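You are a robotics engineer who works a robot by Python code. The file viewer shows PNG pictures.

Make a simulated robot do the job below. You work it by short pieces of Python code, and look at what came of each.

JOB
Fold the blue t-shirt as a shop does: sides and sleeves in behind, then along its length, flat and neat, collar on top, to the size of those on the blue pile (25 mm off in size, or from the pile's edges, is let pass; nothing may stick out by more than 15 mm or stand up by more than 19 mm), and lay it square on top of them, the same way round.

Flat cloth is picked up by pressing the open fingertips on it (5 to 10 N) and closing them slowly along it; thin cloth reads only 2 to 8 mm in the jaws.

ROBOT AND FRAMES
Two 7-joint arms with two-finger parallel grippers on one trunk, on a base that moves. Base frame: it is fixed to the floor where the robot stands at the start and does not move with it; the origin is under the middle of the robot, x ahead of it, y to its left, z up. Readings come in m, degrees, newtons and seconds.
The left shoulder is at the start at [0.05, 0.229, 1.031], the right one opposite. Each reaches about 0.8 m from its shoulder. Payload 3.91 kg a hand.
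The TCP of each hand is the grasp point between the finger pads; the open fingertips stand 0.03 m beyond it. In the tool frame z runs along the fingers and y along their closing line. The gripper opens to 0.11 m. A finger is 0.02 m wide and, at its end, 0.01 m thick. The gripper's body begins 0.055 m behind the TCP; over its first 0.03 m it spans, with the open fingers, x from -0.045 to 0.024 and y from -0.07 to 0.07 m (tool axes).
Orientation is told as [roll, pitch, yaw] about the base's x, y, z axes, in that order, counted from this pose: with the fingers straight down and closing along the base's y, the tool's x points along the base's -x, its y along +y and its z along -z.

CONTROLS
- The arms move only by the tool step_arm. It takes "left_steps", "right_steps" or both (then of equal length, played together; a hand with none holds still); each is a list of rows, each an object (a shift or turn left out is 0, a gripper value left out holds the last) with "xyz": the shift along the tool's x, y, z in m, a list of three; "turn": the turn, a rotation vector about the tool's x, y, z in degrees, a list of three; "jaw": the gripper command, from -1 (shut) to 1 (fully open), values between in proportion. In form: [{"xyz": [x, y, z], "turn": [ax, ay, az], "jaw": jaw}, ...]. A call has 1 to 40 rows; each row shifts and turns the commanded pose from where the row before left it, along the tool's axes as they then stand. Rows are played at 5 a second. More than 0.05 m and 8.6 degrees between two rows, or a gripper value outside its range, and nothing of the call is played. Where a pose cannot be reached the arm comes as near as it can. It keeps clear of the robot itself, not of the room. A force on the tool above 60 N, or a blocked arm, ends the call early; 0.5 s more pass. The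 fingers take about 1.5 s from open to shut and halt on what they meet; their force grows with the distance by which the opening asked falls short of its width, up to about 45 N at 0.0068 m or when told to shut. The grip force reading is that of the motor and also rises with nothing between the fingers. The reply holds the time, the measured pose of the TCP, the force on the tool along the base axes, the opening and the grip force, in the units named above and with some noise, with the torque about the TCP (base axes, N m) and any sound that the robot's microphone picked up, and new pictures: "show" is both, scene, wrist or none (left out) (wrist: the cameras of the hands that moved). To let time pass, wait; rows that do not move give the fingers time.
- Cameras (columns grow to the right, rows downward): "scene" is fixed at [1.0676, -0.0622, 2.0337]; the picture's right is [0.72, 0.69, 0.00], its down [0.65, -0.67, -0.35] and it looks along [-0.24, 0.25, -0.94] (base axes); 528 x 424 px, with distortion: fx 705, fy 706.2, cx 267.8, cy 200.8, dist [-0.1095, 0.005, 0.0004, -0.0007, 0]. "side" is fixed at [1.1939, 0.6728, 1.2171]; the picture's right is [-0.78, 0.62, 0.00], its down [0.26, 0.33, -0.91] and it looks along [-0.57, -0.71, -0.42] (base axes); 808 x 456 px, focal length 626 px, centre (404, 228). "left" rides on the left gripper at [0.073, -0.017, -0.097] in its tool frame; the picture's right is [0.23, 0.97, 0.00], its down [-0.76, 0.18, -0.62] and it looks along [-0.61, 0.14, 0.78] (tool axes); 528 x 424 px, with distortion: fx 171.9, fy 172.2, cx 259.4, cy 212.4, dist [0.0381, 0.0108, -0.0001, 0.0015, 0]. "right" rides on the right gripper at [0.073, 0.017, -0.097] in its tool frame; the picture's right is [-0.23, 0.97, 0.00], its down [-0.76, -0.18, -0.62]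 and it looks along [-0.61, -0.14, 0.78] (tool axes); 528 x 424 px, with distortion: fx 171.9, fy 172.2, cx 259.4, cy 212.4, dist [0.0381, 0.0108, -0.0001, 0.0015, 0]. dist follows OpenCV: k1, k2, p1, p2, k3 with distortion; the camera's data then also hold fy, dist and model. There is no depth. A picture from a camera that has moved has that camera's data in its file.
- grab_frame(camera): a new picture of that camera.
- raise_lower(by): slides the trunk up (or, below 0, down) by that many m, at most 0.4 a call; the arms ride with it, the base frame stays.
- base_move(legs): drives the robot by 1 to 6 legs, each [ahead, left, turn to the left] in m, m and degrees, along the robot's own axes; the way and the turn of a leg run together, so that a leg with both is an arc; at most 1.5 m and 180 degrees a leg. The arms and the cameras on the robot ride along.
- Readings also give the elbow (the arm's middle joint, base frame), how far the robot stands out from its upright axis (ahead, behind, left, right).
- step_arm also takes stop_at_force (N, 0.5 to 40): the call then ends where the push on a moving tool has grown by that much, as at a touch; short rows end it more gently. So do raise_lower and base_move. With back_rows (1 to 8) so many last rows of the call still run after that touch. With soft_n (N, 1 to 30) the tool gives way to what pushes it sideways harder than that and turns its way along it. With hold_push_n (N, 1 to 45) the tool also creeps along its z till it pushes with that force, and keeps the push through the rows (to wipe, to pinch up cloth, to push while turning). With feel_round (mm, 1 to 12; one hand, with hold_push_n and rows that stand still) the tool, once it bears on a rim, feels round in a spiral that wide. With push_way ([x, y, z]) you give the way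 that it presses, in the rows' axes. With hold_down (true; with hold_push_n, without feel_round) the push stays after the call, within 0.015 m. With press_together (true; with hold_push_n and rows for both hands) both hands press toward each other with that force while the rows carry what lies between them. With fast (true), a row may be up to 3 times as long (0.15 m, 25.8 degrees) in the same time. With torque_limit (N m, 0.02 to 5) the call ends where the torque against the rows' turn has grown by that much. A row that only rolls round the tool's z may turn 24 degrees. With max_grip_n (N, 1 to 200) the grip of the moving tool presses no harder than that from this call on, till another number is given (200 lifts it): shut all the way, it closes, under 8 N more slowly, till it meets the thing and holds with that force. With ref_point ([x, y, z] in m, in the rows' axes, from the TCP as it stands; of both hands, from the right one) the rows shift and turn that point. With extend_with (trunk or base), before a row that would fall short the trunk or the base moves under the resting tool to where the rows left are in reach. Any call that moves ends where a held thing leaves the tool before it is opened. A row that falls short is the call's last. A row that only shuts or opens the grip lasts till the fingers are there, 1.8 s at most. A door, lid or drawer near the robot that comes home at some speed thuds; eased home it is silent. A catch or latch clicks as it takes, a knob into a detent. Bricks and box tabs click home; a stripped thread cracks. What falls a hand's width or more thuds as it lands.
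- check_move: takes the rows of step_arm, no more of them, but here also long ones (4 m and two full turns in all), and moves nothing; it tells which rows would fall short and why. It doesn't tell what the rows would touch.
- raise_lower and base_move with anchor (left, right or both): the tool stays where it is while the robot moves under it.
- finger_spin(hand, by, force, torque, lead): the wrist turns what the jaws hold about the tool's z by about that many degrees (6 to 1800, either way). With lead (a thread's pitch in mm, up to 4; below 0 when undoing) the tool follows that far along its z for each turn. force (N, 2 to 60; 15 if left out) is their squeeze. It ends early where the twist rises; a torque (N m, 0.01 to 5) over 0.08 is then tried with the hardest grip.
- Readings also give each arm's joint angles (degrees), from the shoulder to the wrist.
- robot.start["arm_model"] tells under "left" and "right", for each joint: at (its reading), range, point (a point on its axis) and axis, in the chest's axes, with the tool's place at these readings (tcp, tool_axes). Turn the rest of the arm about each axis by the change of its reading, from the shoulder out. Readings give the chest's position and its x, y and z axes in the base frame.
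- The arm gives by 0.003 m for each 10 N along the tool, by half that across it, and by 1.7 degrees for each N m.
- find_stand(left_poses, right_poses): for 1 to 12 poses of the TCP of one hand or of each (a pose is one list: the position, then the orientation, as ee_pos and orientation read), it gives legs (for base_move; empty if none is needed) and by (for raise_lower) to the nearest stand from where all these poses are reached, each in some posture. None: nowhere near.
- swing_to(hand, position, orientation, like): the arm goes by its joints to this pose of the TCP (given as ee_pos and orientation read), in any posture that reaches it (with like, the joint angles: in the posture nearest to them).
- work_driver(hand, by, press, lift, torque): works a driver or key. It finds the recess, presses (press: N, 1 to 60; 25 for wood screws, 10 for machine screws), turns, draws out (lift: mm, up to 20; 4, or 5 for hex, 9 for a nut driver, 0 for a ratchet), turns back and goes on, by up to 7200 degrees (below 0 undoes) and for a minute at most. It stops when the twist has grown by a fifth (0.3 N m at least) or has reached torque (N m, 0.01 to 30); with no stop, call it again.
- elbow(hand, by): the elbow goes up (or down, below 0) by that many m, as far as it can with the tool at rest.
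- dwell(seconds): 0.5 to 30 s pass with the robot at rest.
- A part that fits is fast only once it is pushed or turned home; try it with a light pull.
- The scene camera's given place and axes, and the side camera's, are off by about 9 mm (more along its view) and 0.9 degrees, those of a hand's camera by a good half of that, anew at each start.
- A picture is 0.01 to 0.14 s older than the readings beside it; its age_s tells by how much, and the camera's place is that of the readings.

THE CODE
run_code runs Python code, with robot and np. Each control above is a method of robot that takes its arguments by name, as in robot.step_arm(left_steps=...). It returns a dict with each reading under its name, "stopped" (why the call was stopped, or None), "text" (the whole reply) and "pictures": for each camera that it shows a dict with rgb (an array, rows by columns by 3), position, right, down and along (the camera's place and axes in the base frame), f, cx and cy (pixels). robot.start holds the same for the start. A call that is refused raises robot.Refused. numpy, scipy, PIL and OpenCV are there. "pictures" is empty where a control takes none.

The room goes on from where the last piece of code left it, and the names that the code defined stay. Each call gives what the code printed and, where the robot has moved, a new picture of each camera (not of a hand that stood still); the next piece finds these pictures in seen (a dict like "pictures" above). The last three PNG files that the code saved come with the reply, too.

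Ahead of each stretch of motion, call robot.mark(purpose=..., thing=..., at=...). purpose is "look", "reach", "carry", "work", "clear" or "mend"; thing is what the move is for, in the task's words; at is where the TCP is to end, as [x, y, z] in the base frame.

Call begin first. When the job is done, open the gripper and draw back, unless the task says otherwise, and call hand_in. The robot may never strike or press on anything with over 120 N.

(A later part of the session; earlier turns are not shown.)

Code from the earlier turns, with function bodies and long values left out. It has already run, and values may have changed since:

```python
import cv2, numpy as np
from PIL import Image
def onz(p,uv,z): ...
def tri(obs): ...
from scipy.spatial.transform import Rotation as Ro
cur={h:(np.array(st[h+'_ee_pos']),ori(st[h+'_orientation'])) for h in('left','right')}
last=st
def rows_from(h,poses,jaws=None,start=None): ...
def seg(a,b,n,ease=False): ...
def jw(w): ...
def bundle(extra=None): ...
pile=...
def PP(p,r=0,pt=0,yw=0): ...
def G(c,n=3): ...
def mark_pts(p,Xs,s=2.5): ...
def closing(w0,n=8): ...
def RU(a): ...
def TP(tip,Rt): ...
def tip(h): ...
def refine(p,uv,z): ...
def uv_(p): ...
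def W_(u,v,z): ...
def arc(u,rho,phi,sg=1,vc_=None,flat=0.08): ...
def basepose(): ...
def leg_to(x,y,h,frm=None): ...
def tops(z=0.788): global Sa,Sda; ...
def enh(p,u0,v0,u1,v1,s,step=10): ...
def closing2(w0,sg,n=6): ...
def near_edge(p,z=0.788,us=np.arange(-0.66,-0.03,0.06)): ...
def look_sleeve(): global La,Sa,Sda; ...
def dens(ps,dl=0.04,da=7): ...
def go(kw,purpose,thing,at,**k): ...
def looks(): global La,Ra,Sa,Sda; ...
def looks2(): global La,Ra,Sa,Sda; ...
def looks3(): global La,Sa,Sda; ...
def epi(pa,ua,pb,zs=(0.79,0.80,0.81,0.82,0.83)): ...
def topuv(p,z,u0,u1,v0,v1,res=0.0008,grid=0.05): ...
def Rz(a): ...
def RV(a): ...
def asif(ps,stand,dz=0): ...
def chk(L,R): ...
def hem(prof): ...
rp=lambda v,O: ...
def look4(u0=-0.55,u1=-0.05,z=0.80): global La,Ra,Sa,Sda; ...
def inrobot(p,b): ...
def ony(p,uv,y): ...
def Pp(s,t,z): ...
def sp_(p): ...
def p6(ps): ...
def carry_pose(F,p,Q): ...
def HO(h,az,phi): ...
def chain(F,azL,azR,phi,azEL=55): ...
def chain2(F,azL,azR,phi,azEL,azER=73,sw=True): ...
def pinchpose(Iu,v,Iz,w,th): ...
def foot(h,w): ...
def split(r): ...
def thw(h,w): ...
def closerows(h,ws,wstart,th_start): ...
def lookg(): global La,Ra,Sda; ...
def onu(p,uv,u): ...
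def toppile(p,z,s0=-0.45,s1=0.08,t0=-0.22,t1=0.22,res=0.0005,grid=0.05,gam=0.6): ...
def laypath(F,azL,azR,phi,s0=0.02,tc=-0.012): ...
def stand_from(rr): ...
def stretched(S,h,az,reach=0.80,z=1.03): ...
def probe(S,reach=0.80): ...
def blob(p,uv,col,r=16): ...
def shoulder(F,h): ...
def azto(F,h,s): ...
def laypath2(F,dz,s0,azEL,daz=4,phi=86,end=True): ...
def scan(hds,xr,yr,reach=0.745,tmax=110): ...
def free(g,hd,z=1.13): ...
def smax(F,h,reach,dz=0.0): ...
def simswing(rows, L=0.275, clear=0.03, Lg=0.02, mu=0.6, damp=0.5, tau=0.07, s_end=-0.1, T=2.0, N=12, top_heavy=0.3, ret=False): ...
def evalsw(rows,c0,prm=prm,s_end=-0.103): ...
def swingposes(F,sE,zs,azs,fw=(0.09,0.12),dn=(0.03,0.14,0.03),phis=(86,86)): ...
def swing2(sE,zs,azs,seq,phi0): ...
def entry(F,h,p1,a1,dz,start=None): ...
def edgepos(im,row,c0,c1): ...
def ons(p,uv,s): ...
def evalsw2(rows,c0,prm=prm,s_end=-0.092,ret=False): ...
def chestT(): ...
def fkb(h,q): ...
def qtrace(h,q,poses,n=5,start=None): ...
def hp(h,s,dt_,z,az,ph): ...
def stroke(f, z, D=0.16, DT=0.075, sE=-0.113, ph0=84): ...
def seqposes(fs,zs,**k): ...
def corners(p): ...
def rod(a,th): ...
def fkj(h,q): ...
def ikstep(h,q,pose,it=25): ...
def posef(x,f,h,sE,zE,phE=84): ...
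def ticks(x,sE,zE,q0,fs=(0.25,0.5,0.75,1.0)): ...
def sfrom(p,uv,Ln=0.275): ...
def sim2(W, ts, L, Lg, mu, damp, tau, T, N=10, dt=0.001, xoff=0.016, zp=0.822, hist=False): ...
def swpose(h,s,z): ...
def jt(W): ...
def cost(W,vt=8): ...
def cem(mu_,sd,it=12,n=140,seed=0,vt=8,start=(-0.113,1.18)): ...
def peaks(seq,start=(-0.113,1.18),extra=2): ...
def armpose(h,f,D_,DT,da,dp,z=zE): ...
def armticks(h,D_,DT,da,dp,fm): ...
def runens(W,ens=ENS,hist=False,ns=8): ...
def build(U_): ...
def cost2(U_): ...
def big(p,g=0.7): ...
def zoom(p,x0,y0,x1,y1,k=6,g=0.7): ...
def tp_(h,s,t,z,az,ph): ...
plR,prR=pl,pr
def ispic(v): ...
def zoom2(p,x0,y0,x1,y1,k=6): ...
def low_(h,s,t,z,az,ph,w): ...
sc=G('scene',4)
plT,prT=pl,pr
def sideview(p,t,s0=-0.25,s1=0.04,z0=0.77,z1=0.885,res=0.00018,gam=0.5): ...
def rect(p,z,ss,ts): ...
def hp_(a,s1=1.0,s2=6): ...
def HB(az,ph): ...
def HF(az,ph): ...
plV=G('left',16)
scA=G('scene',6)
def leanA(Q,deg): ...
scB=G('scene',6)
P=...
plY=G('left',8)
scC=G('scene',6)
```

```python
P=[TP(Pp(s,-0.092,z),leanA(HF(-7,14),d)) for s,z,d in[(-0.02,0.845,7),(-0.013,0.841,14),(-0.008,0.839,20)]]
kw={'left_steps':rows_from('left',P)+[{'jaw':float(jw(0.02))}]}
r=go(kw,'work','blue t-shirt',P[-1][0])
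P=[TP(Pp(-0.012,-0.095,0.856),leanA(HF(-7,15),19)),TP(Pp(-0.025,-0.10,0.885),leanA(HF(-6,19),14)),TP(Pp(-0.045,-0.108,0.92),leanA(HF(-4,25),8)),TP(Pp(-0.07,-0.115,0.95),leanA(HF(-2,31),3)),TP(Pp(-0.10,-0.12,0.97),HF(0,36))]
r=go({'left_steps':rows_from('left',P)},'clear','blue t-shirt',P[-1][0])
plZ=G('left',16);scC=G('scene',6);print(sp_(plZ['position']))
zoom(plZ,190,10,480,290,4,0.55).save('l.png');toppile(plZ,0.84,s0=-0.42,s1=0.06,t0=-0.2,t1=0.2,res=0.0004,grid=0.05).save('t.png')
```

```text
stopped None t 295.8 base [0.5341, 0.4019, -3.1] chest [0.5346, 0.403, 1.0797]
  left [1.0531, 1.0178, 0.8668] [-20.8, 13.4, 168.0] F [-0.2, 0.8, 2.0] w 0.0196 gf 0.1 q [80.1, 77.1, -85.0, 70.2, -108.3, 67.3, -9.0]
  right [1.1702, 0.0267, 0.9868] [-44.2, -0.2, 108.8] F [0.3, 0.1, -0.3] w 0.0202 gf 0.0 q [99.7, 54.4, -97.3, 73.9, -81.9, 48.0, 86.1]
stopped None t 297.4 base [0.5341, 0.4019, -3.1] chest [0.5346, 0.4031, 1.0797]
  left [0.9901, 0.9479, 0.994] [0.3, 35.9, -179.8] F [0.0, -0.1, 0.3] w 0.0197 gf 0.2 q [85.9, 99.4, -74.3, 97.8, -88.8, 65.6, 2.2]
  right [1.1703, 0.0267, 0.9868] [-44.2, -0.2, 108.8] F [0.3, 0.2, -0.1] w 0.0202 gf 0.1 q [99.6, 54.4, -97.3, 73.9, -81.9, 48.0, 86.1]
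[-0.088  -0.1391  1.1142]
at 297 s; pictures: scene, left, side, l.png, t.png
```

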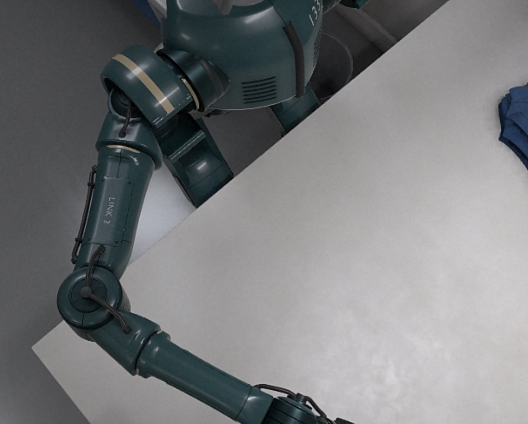

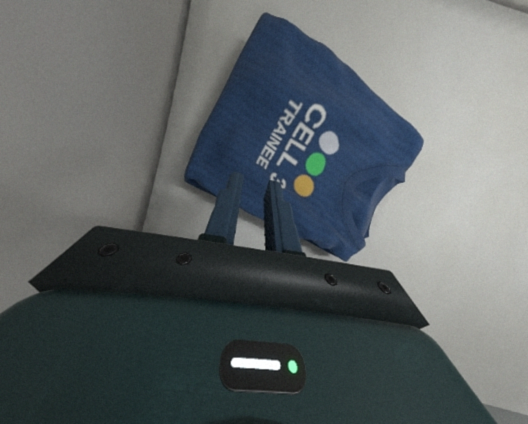

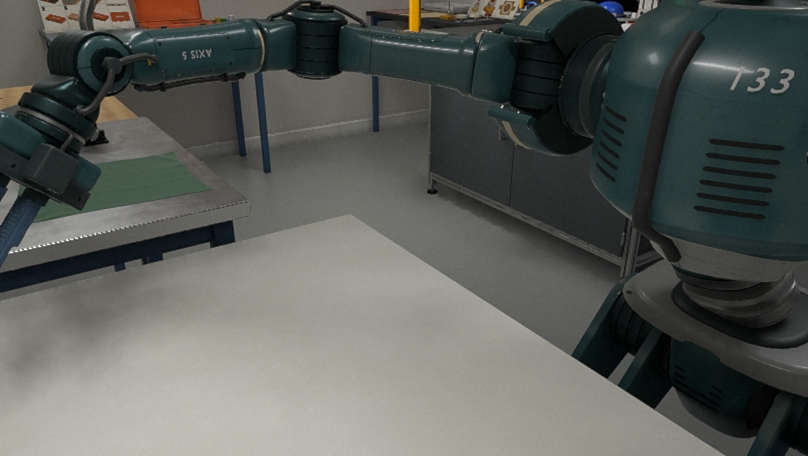

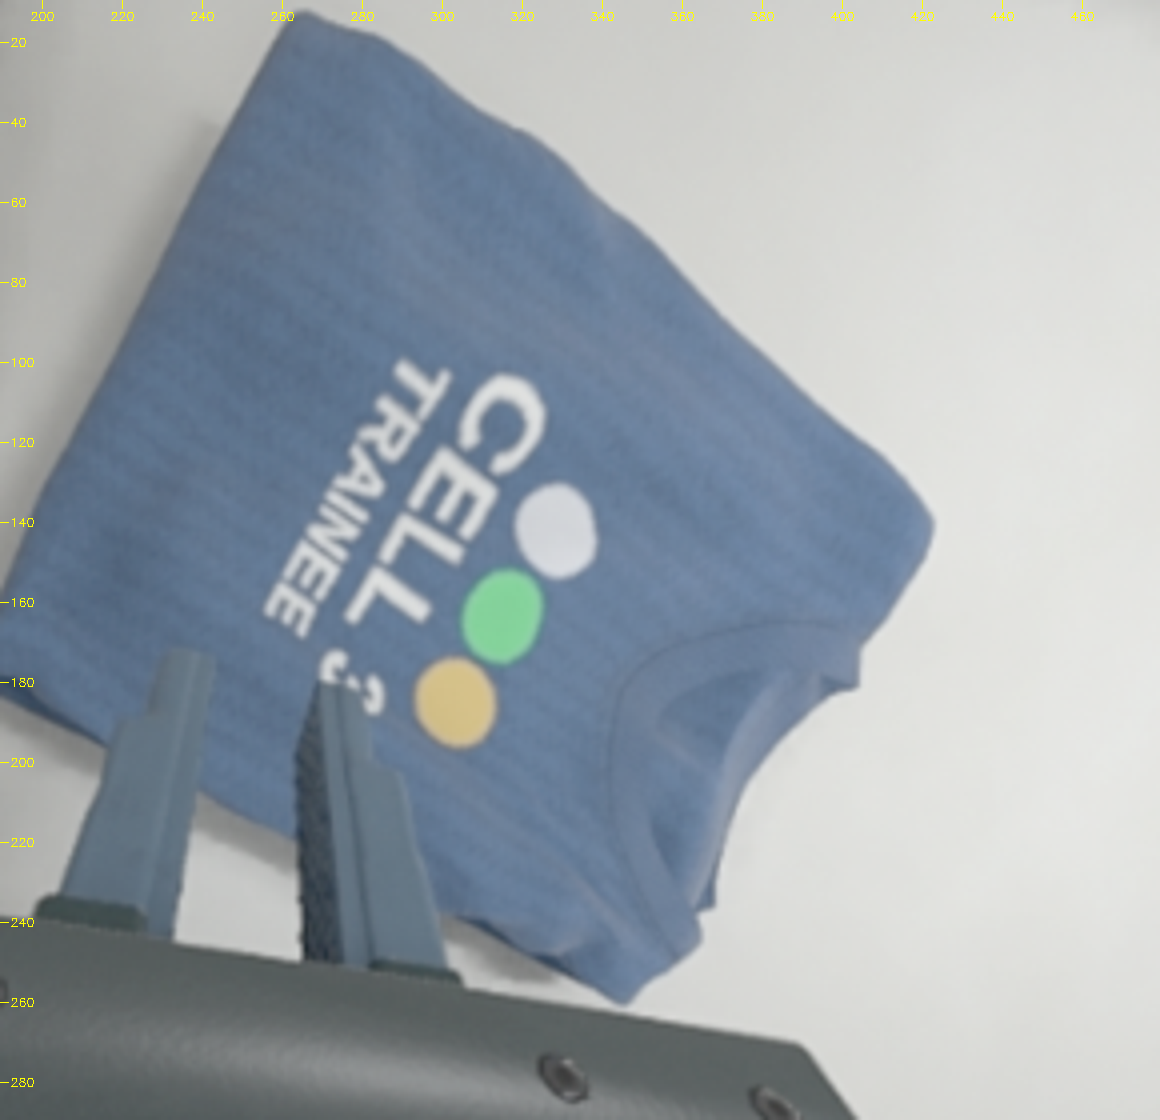

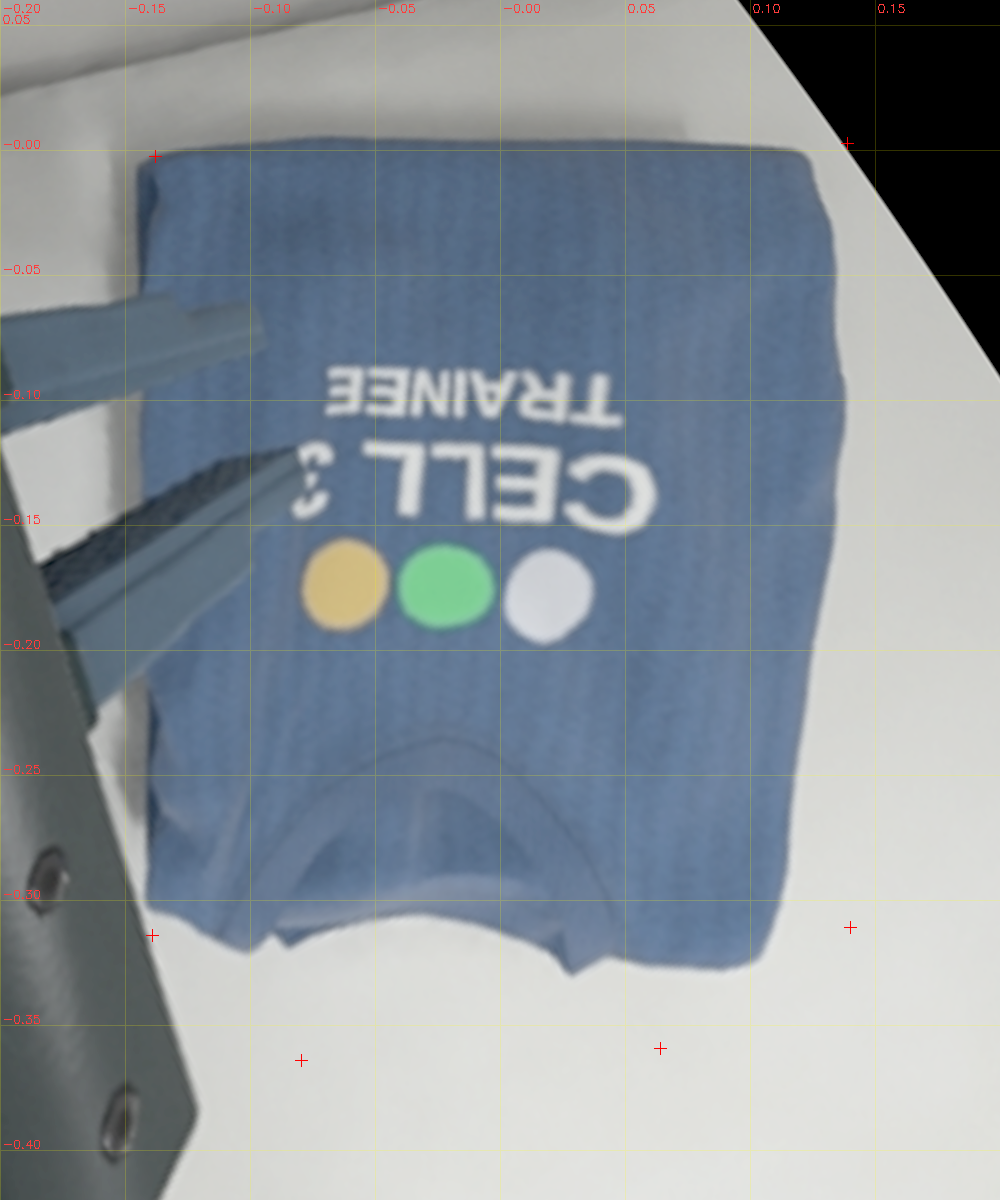

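```python
pl=G('left',5);sc=G('scene',5);sd=G('side',5)
toppile(pl,0.845).save('a.png')
zoom(pl,60,0,500,424,k=3,g=0.6).save('b.png')
zoom(sc,400,20,528,220,k=6,g=0.6).save('c.png')
print(pl['position'],pile)
```

```text
[0.99327641 0.96428864 1.11418661] {'colN': array([0.97003098, 0.68291504, 0.80813264]), 'colF': array([1.10877808, 0.64529   , 0.80813264]), 'shN': array([0.92764035, 0.74802233, 0.80813264]), 'shF': array([1.1954441 , 0.66965119, 0.80813264]), 'fN': array([1.01914375, 1.04551112, 0.80813264]), 'fF': array([1.28571407, 0.97021955, 0.80813264])}
at 297 s; pictures: a.png, b.png, c.png
```

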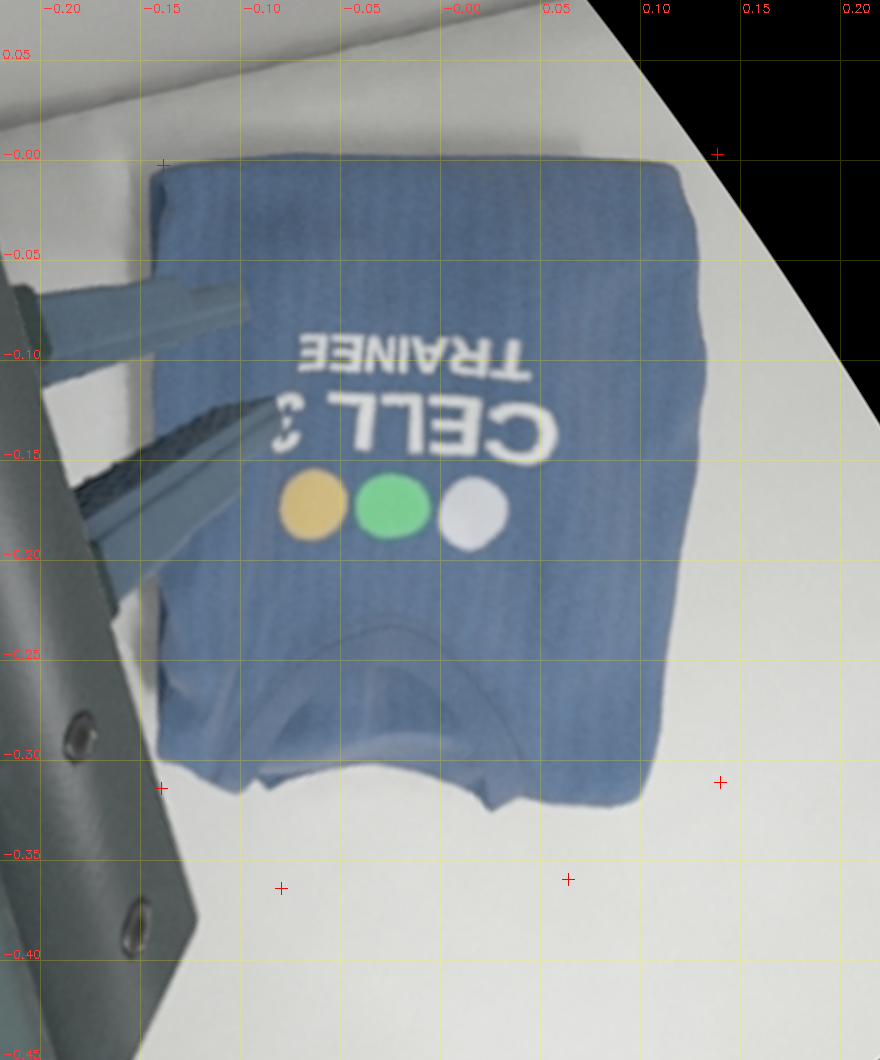

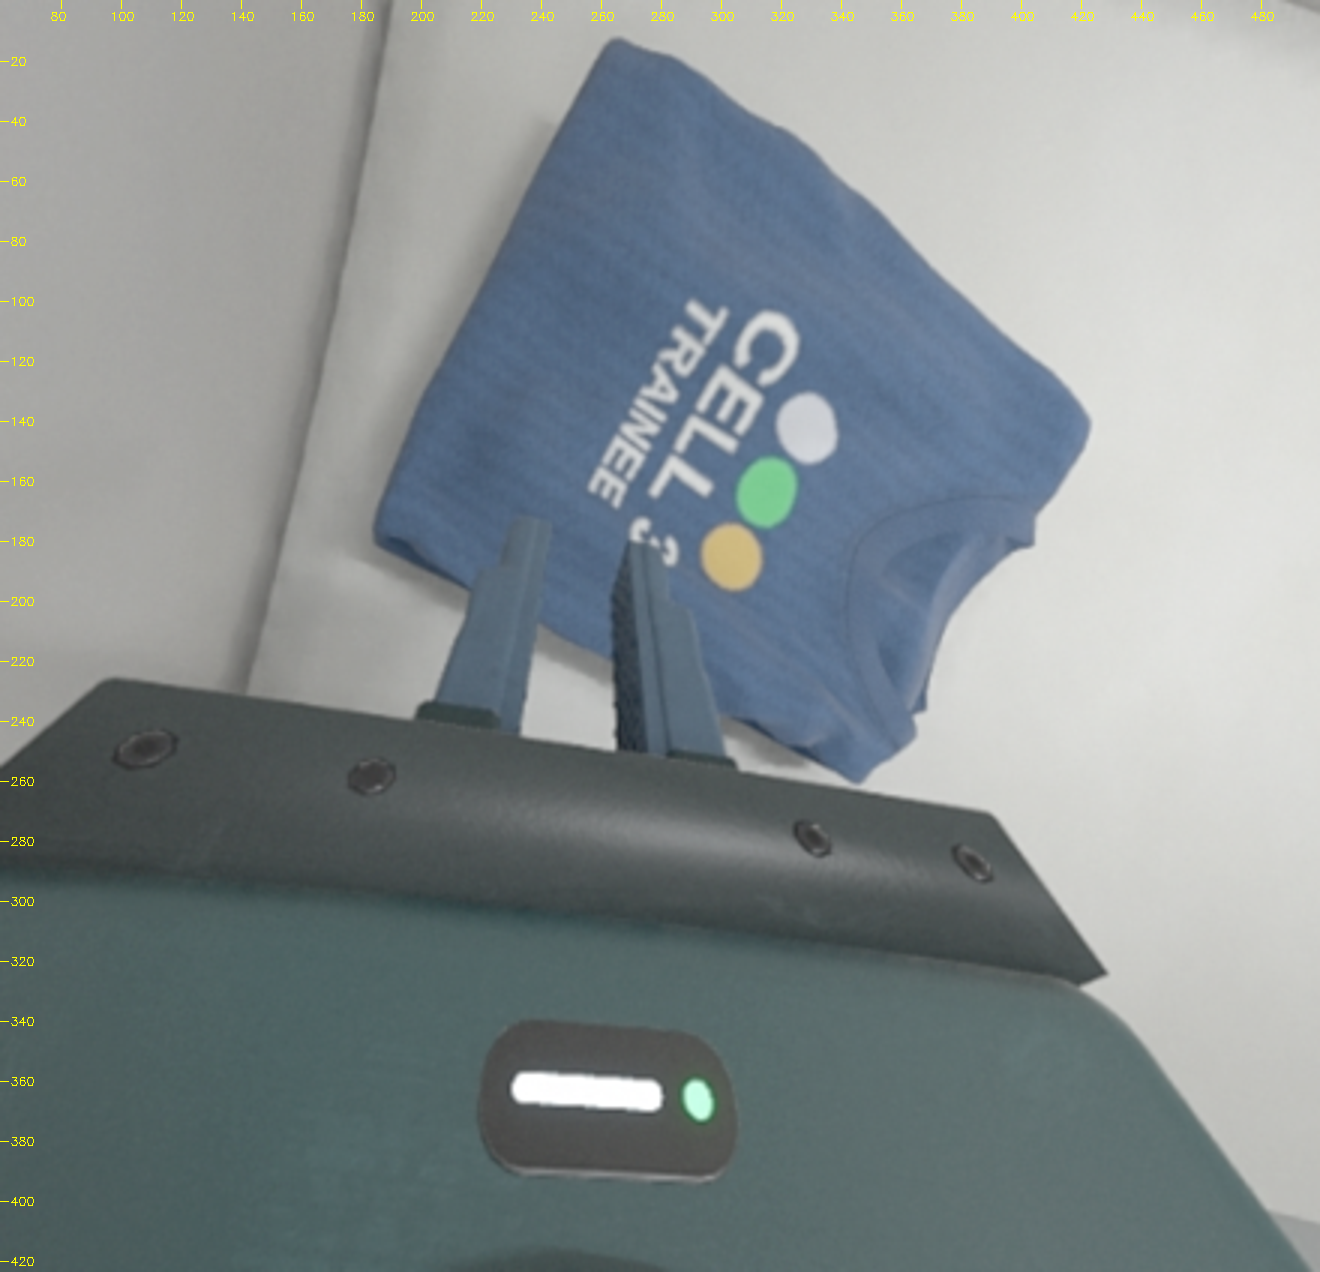

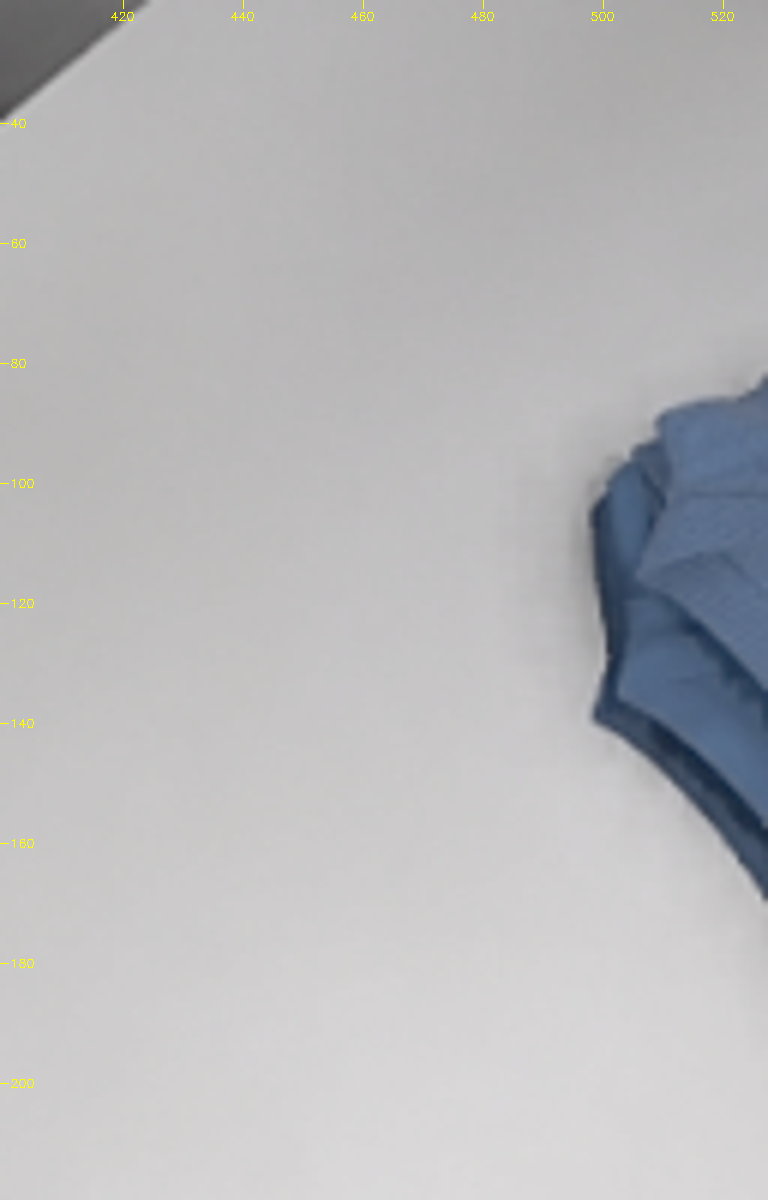

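```python
zoom(pl,290,110,440,270,k=7,g=0.55).save('a.png')
toppile(pl,0.828,s0=-0.40,s1=-0.18,t0=-0.18,t1=0.18,res=0.0003,grid=0.02).save('b.png')
print(last.keys())
```

```text
dict_keys(['stopped', 'text', 'time', 'left_ee_pos', 'left_orientation', 'left_wrist_force', 'left_moment', 'left_grip_width', 'left_finger_force', 'left_joint angles', 'left_elbow', 'right_ee_pos', 'right_orientation', 'right_wrist_force', 'right_moment', 'right_grip_width', 'right_finger_force', 'right_joint angles', 'right_elbow', "left joints allow a turn about the tool's z of", 'trunk travel left (down, up)', 'robot x, y, heading', 'stands out', 'chest position', 'chest axes', 'stops so far', 'pictures'])
at 297 s; pictures: a.png, b.png
```

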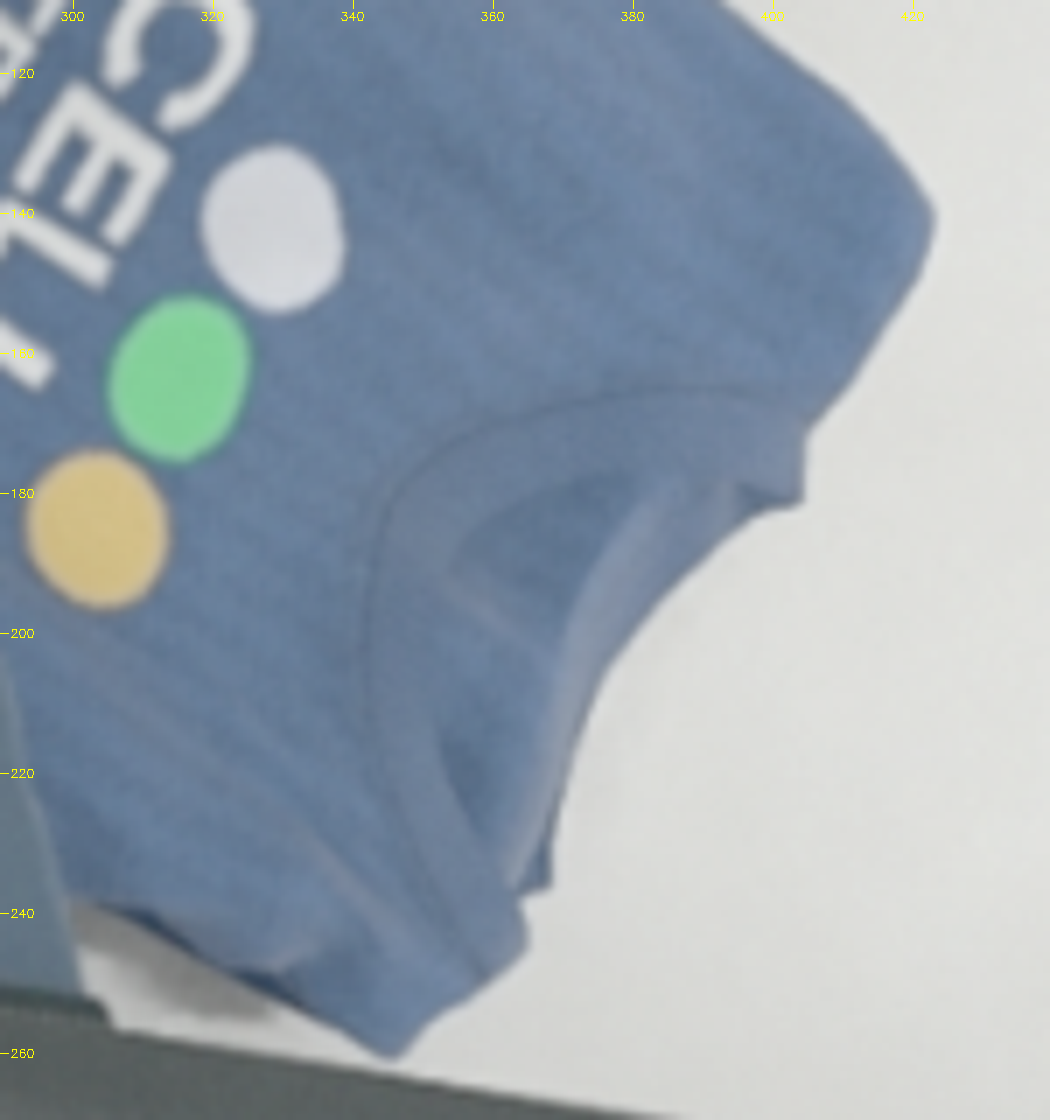

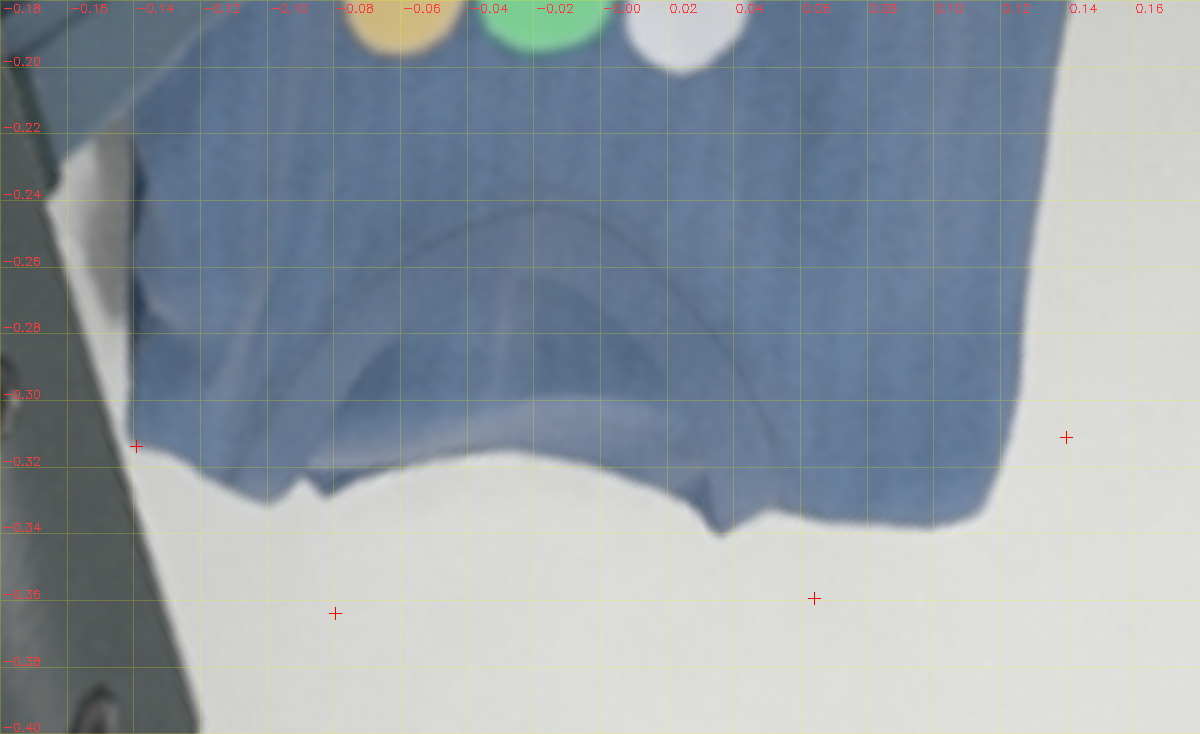

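```python
plP=pl
Q=HF(-17,20)
tgt=TP(Pp(-0.295,0.078,0.885),Q)
poses=seg(cur['left'],tgt,9,ease=True)
kw={'left_steps':rows_from('left',poses,jaws=[jw(0.02)]*2+[jw(0.012)]*7)}
r=go(kw,'reach','blue t-shirt',tgt[0])
pl=G('left',5)
zoom(pl,60,0,500,300,k=3,g=0.6).save('a.png')
toppile(pl,0.835).save('b.png')
print(sp_(tip('left')),sp_(np.array(pl['position'])))
```

```text
stopped None t 300.3 base [0.5341, 0.4019, -3.1] chest [0.5347, 0.4031, 1.0798]
  left [1.132, 0.7067, 0.9131] [0.2, 20.0, 162.9] F [0.1, -0.1, 0.2] w 0.0118 gf 0.0 q [85.8, 55.5, -81.6, 83.4, -97.6, 75.1, 14.1]
  right [1.1703, 0.0268, 0.9868] [-44.2, -0.2, 108.8] F [0.0, 0.0, -0.3] w 0.0202 gf 0.0 q [99.6, 54.4, -97.2, 73.9, -81.9, 48.0, 86.1]
[-0.2942  0.0788  0.8849] [-0.2785  0.1041  1.028 ]
at 300 s; pictures: scene, left, side, a.png, b.png
```

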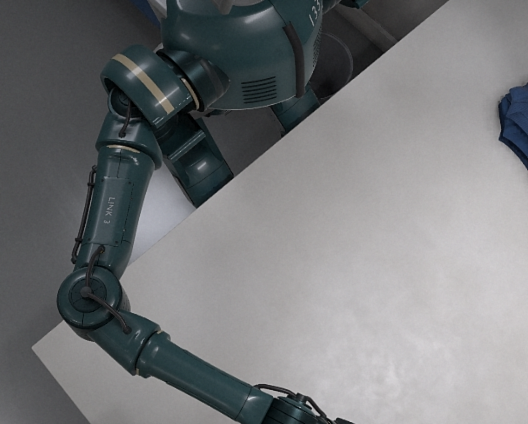

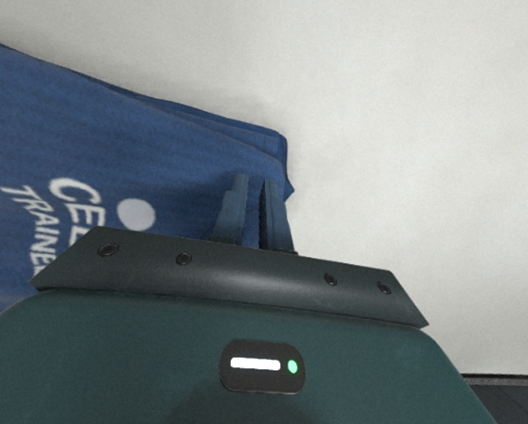

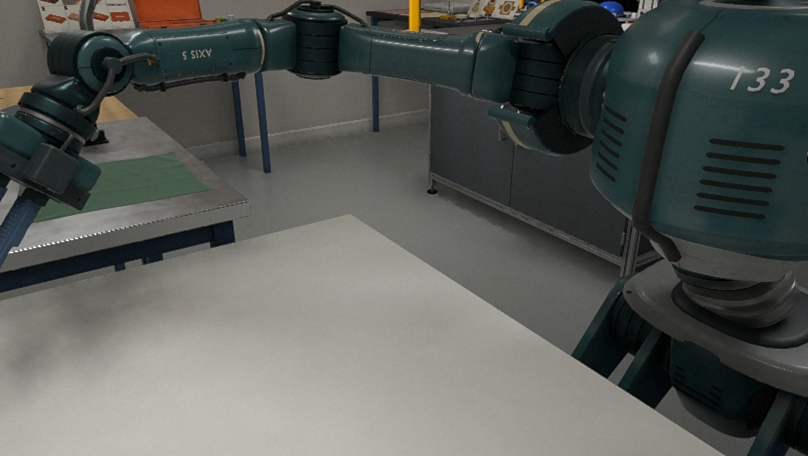

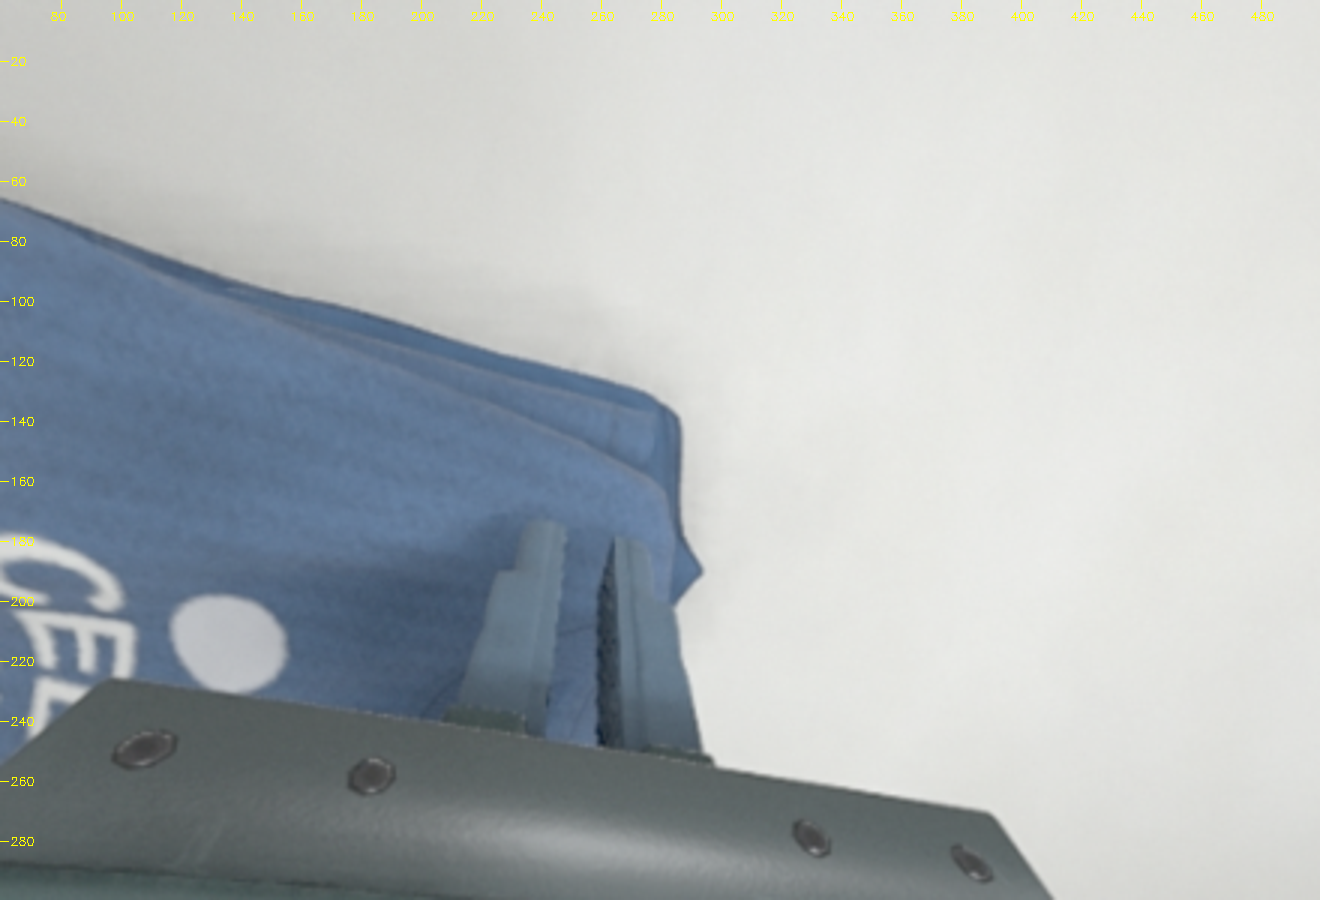

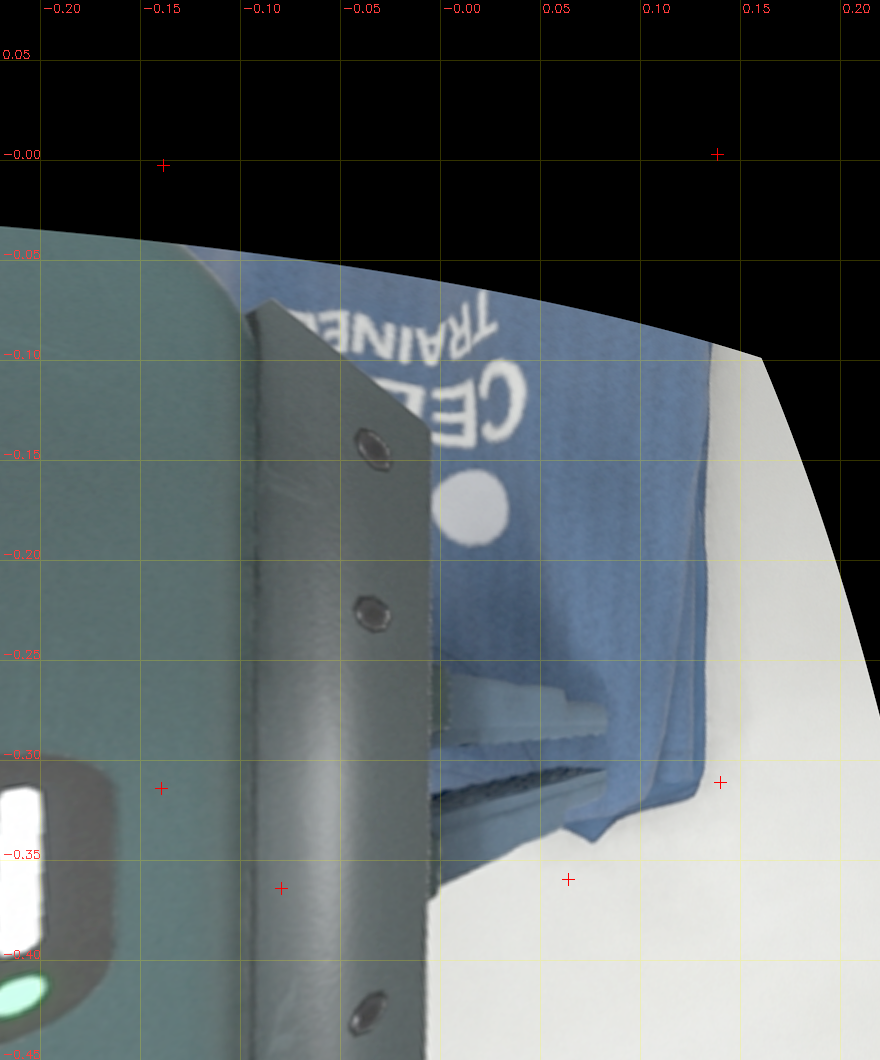

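```python
plQ=pl
for a_,b_ in [((422.5,141),(279.5,162)),((329,142),(136,214.5))]:
    X,e=tri([(plP,a_),(plQ,b_)]);print(sp_(X),e)
toppile(plQ,0.838,s0=-0.38,s1=-0.18,t0=0.0,t1=0.18,res=0.0002,grid=0.02).save('a.png')
```

```text
[-0.3184  0.1012  0.8419] [0.0033, 0.0033]
[-0.1774  0.0184  0.8423] [0.0001, 0.0001]
at 300 s; pictures: a.png
```

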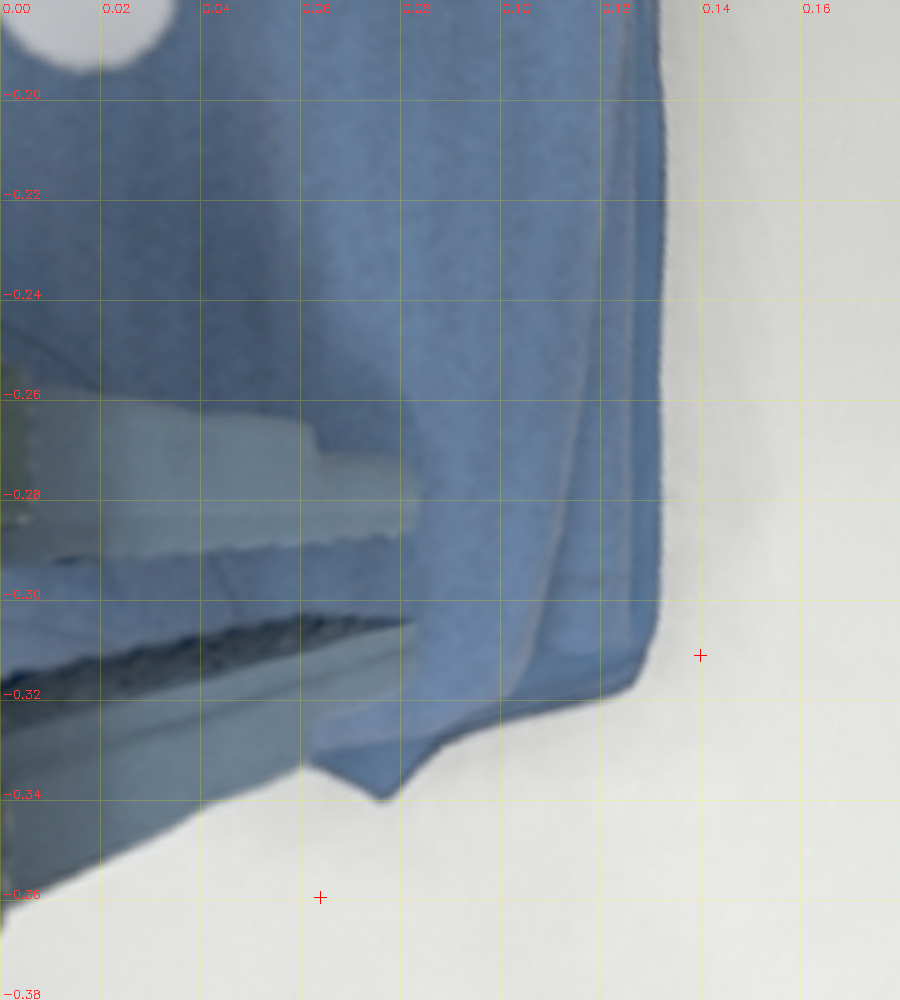

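```python
Q=HF(-17,20)
a=TP(Pp(-0.297,0.088,0.850),Q);b=TP(Pp(-0.297,0.088,0.820),Q)
poses=seg(cur['left'],a,3)+seg(a,b,12)
r=go({'left_steps':rows_from('left',poses)},'reach','blue t-shirt',b[0],stop_at_force=1.5)
print(sp_(tip('left')))
pl=G('left',5)
zoom(pl,120,40,380,260,k=5,g=0.6).save('a.png')
toppile(pl,0.835,s0=-0.38,s1=-0.18,t0=0.0,t1=0.18,res=0.0002,grid=0.02).save('b.png')
```

```text
stopped stopped in row 11 (left hand): the force on the tool changed by as much as was asked; the commanded pose now lies on the row's line, as far along as the tool got t 303.9 base [0.5341, 0.4019, -3.1] chest [0.5346, 0.4031, 1.0797]
  left [1.1398, 0.701, 0.8639] [0.1, 20.0, 162.9] F [0.0, 0.2, 1.4] w 0.0118 gf 0.2 q [82.0, 53.6, -84.7, 80.9, -99.2, 68.6, 14.2]
  right [1.1702, 0.0267, 0.9869] [-44.2, -0.2, 108.8] F [0.1, 0.0, -0.1] w 0.0202 gf 0.0 q [99.6, 54.4, -97.2, 73.9, -81.9, 48.0, 86.1]
[-0.2974  0.0879  0.8357]
at 304 s; pictures: scene, left, side, a.png, b.png
```

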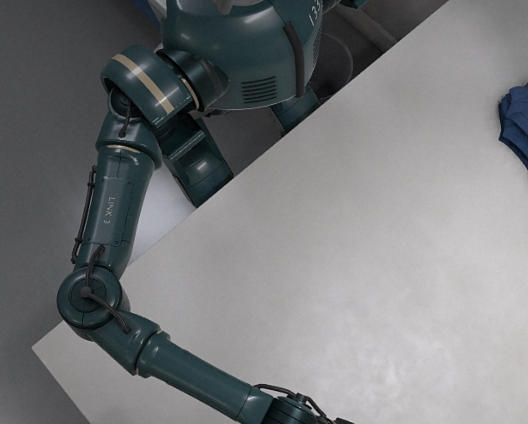

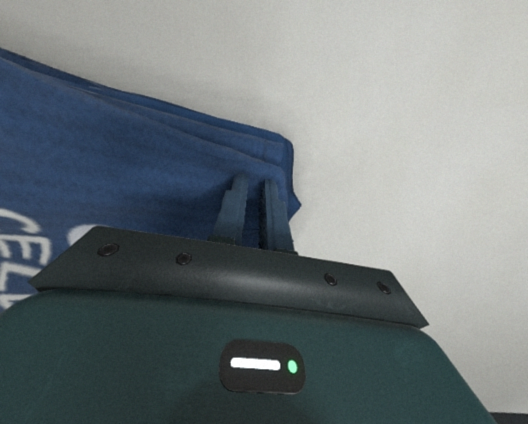

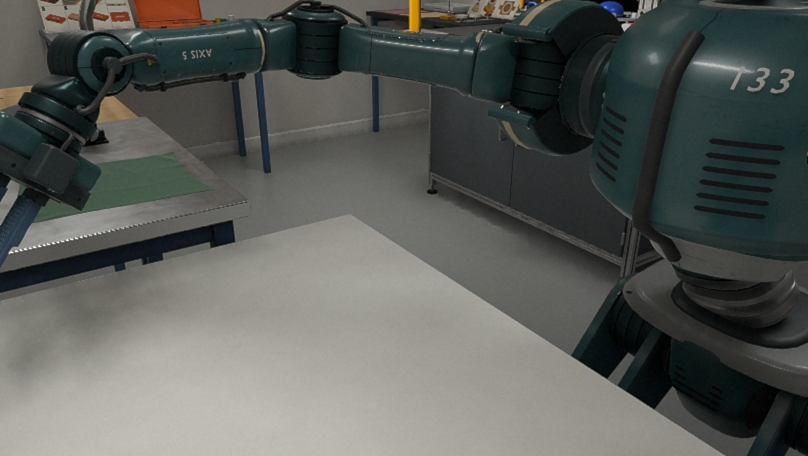

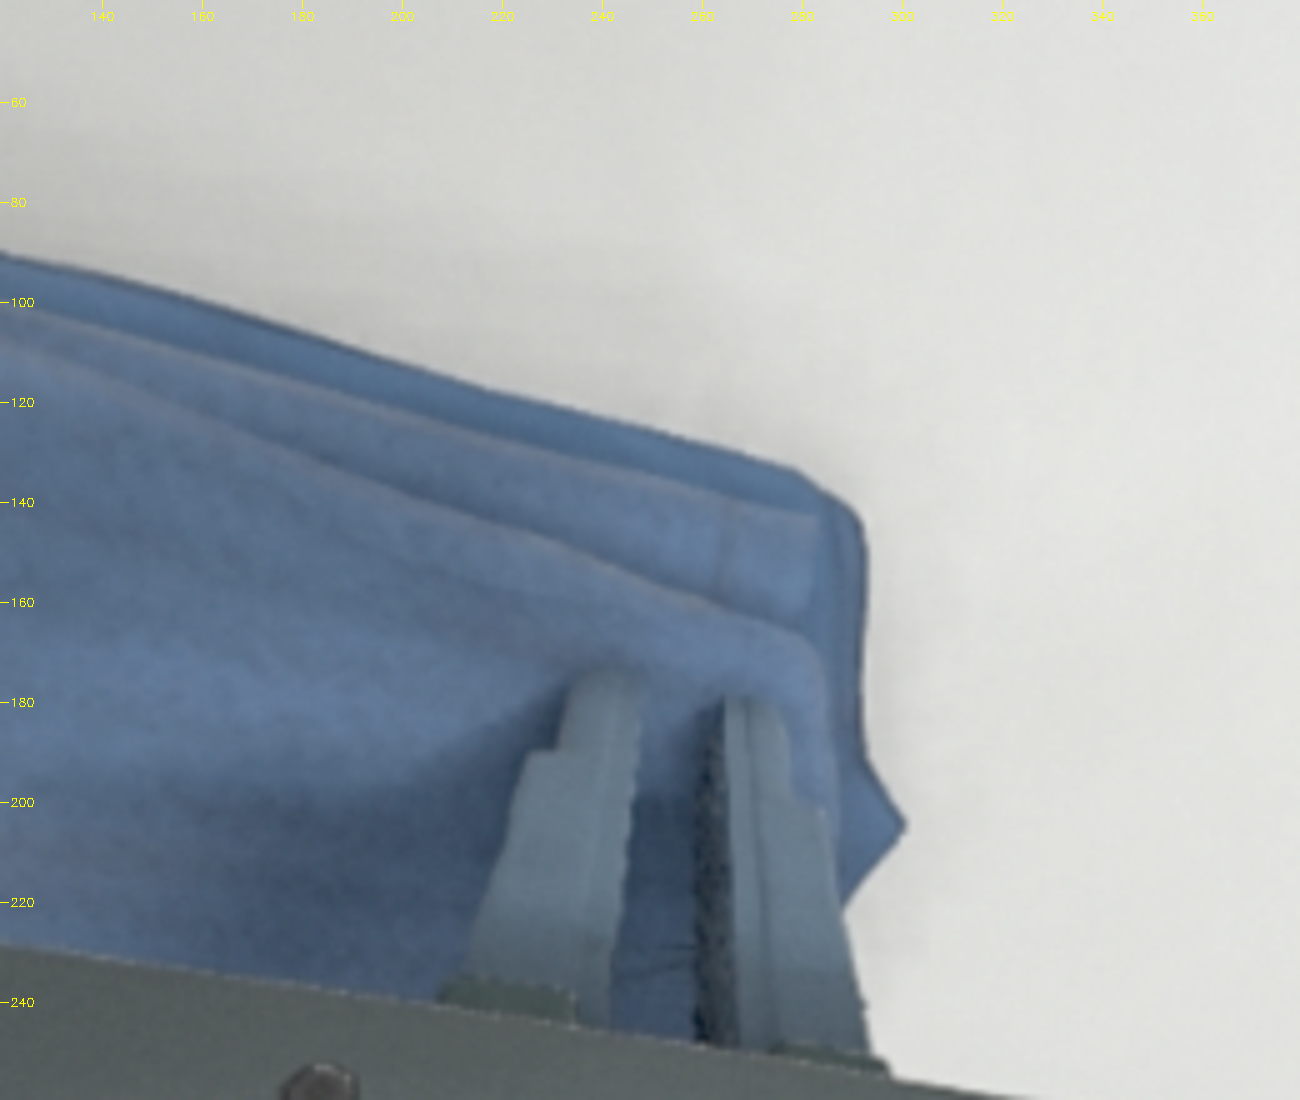

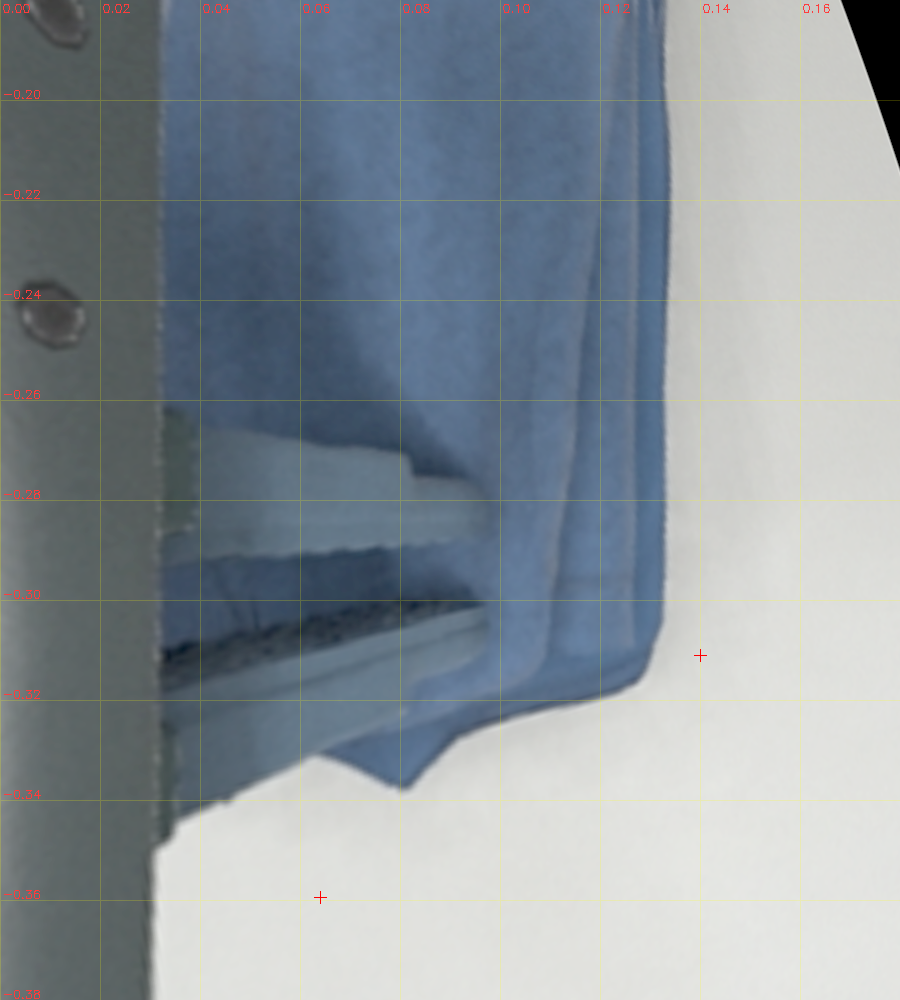

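```python
plR=pl
b=TP(Pp(-0.308,0.109,0.8345),Q)
poses=seg(cur['left'],b,7,ease=True)
r=go({'left_steps':rows_from('left',poses)},'work','blue t-shirt',b[0])
print(sp_(tip('left')))
pl=G('left',5);sc=G('scene',5)
zoom(pl,0,20,380,280,k=3,g=0.6).save('a.png')
toppile(pl,0.835,s0=-0.38,s1=-0.12,t0=0.0,t1=0.18,res=0.00025,grid=0.02).save('b.png')
zoom(sc,470,60,528,190,k=8,g=0.6).save('c.png')
```

```text
stopped None t 305.5 base [0.534, 0.4019, -3.1] chest [0.5344, 0.4031, 1.0798]
  left [1.1559, 0.6853, 0.8631] [-0.3, 20.0, 162.9] F [-1.5, 1.2, 2.3] w 0.0118 gf 0.2 q [82.3, 49.3, -84.7, 76.6, -99.9, 68.9, 14.4]
  right [1.1701, 0.0268, 0.987] [-44.2, -0.2, 108.8] F [-0.1, 0.0, -0.4] w 0.0202 gf 0.1 q [99.6, 54.4, -97.2, 73.9, -81.9, 48.0, 86.1]
[-0.3075  0.1079  0.8349]
at 306 s; pictures: scene, left, side, a.png, b.png, c.png
```

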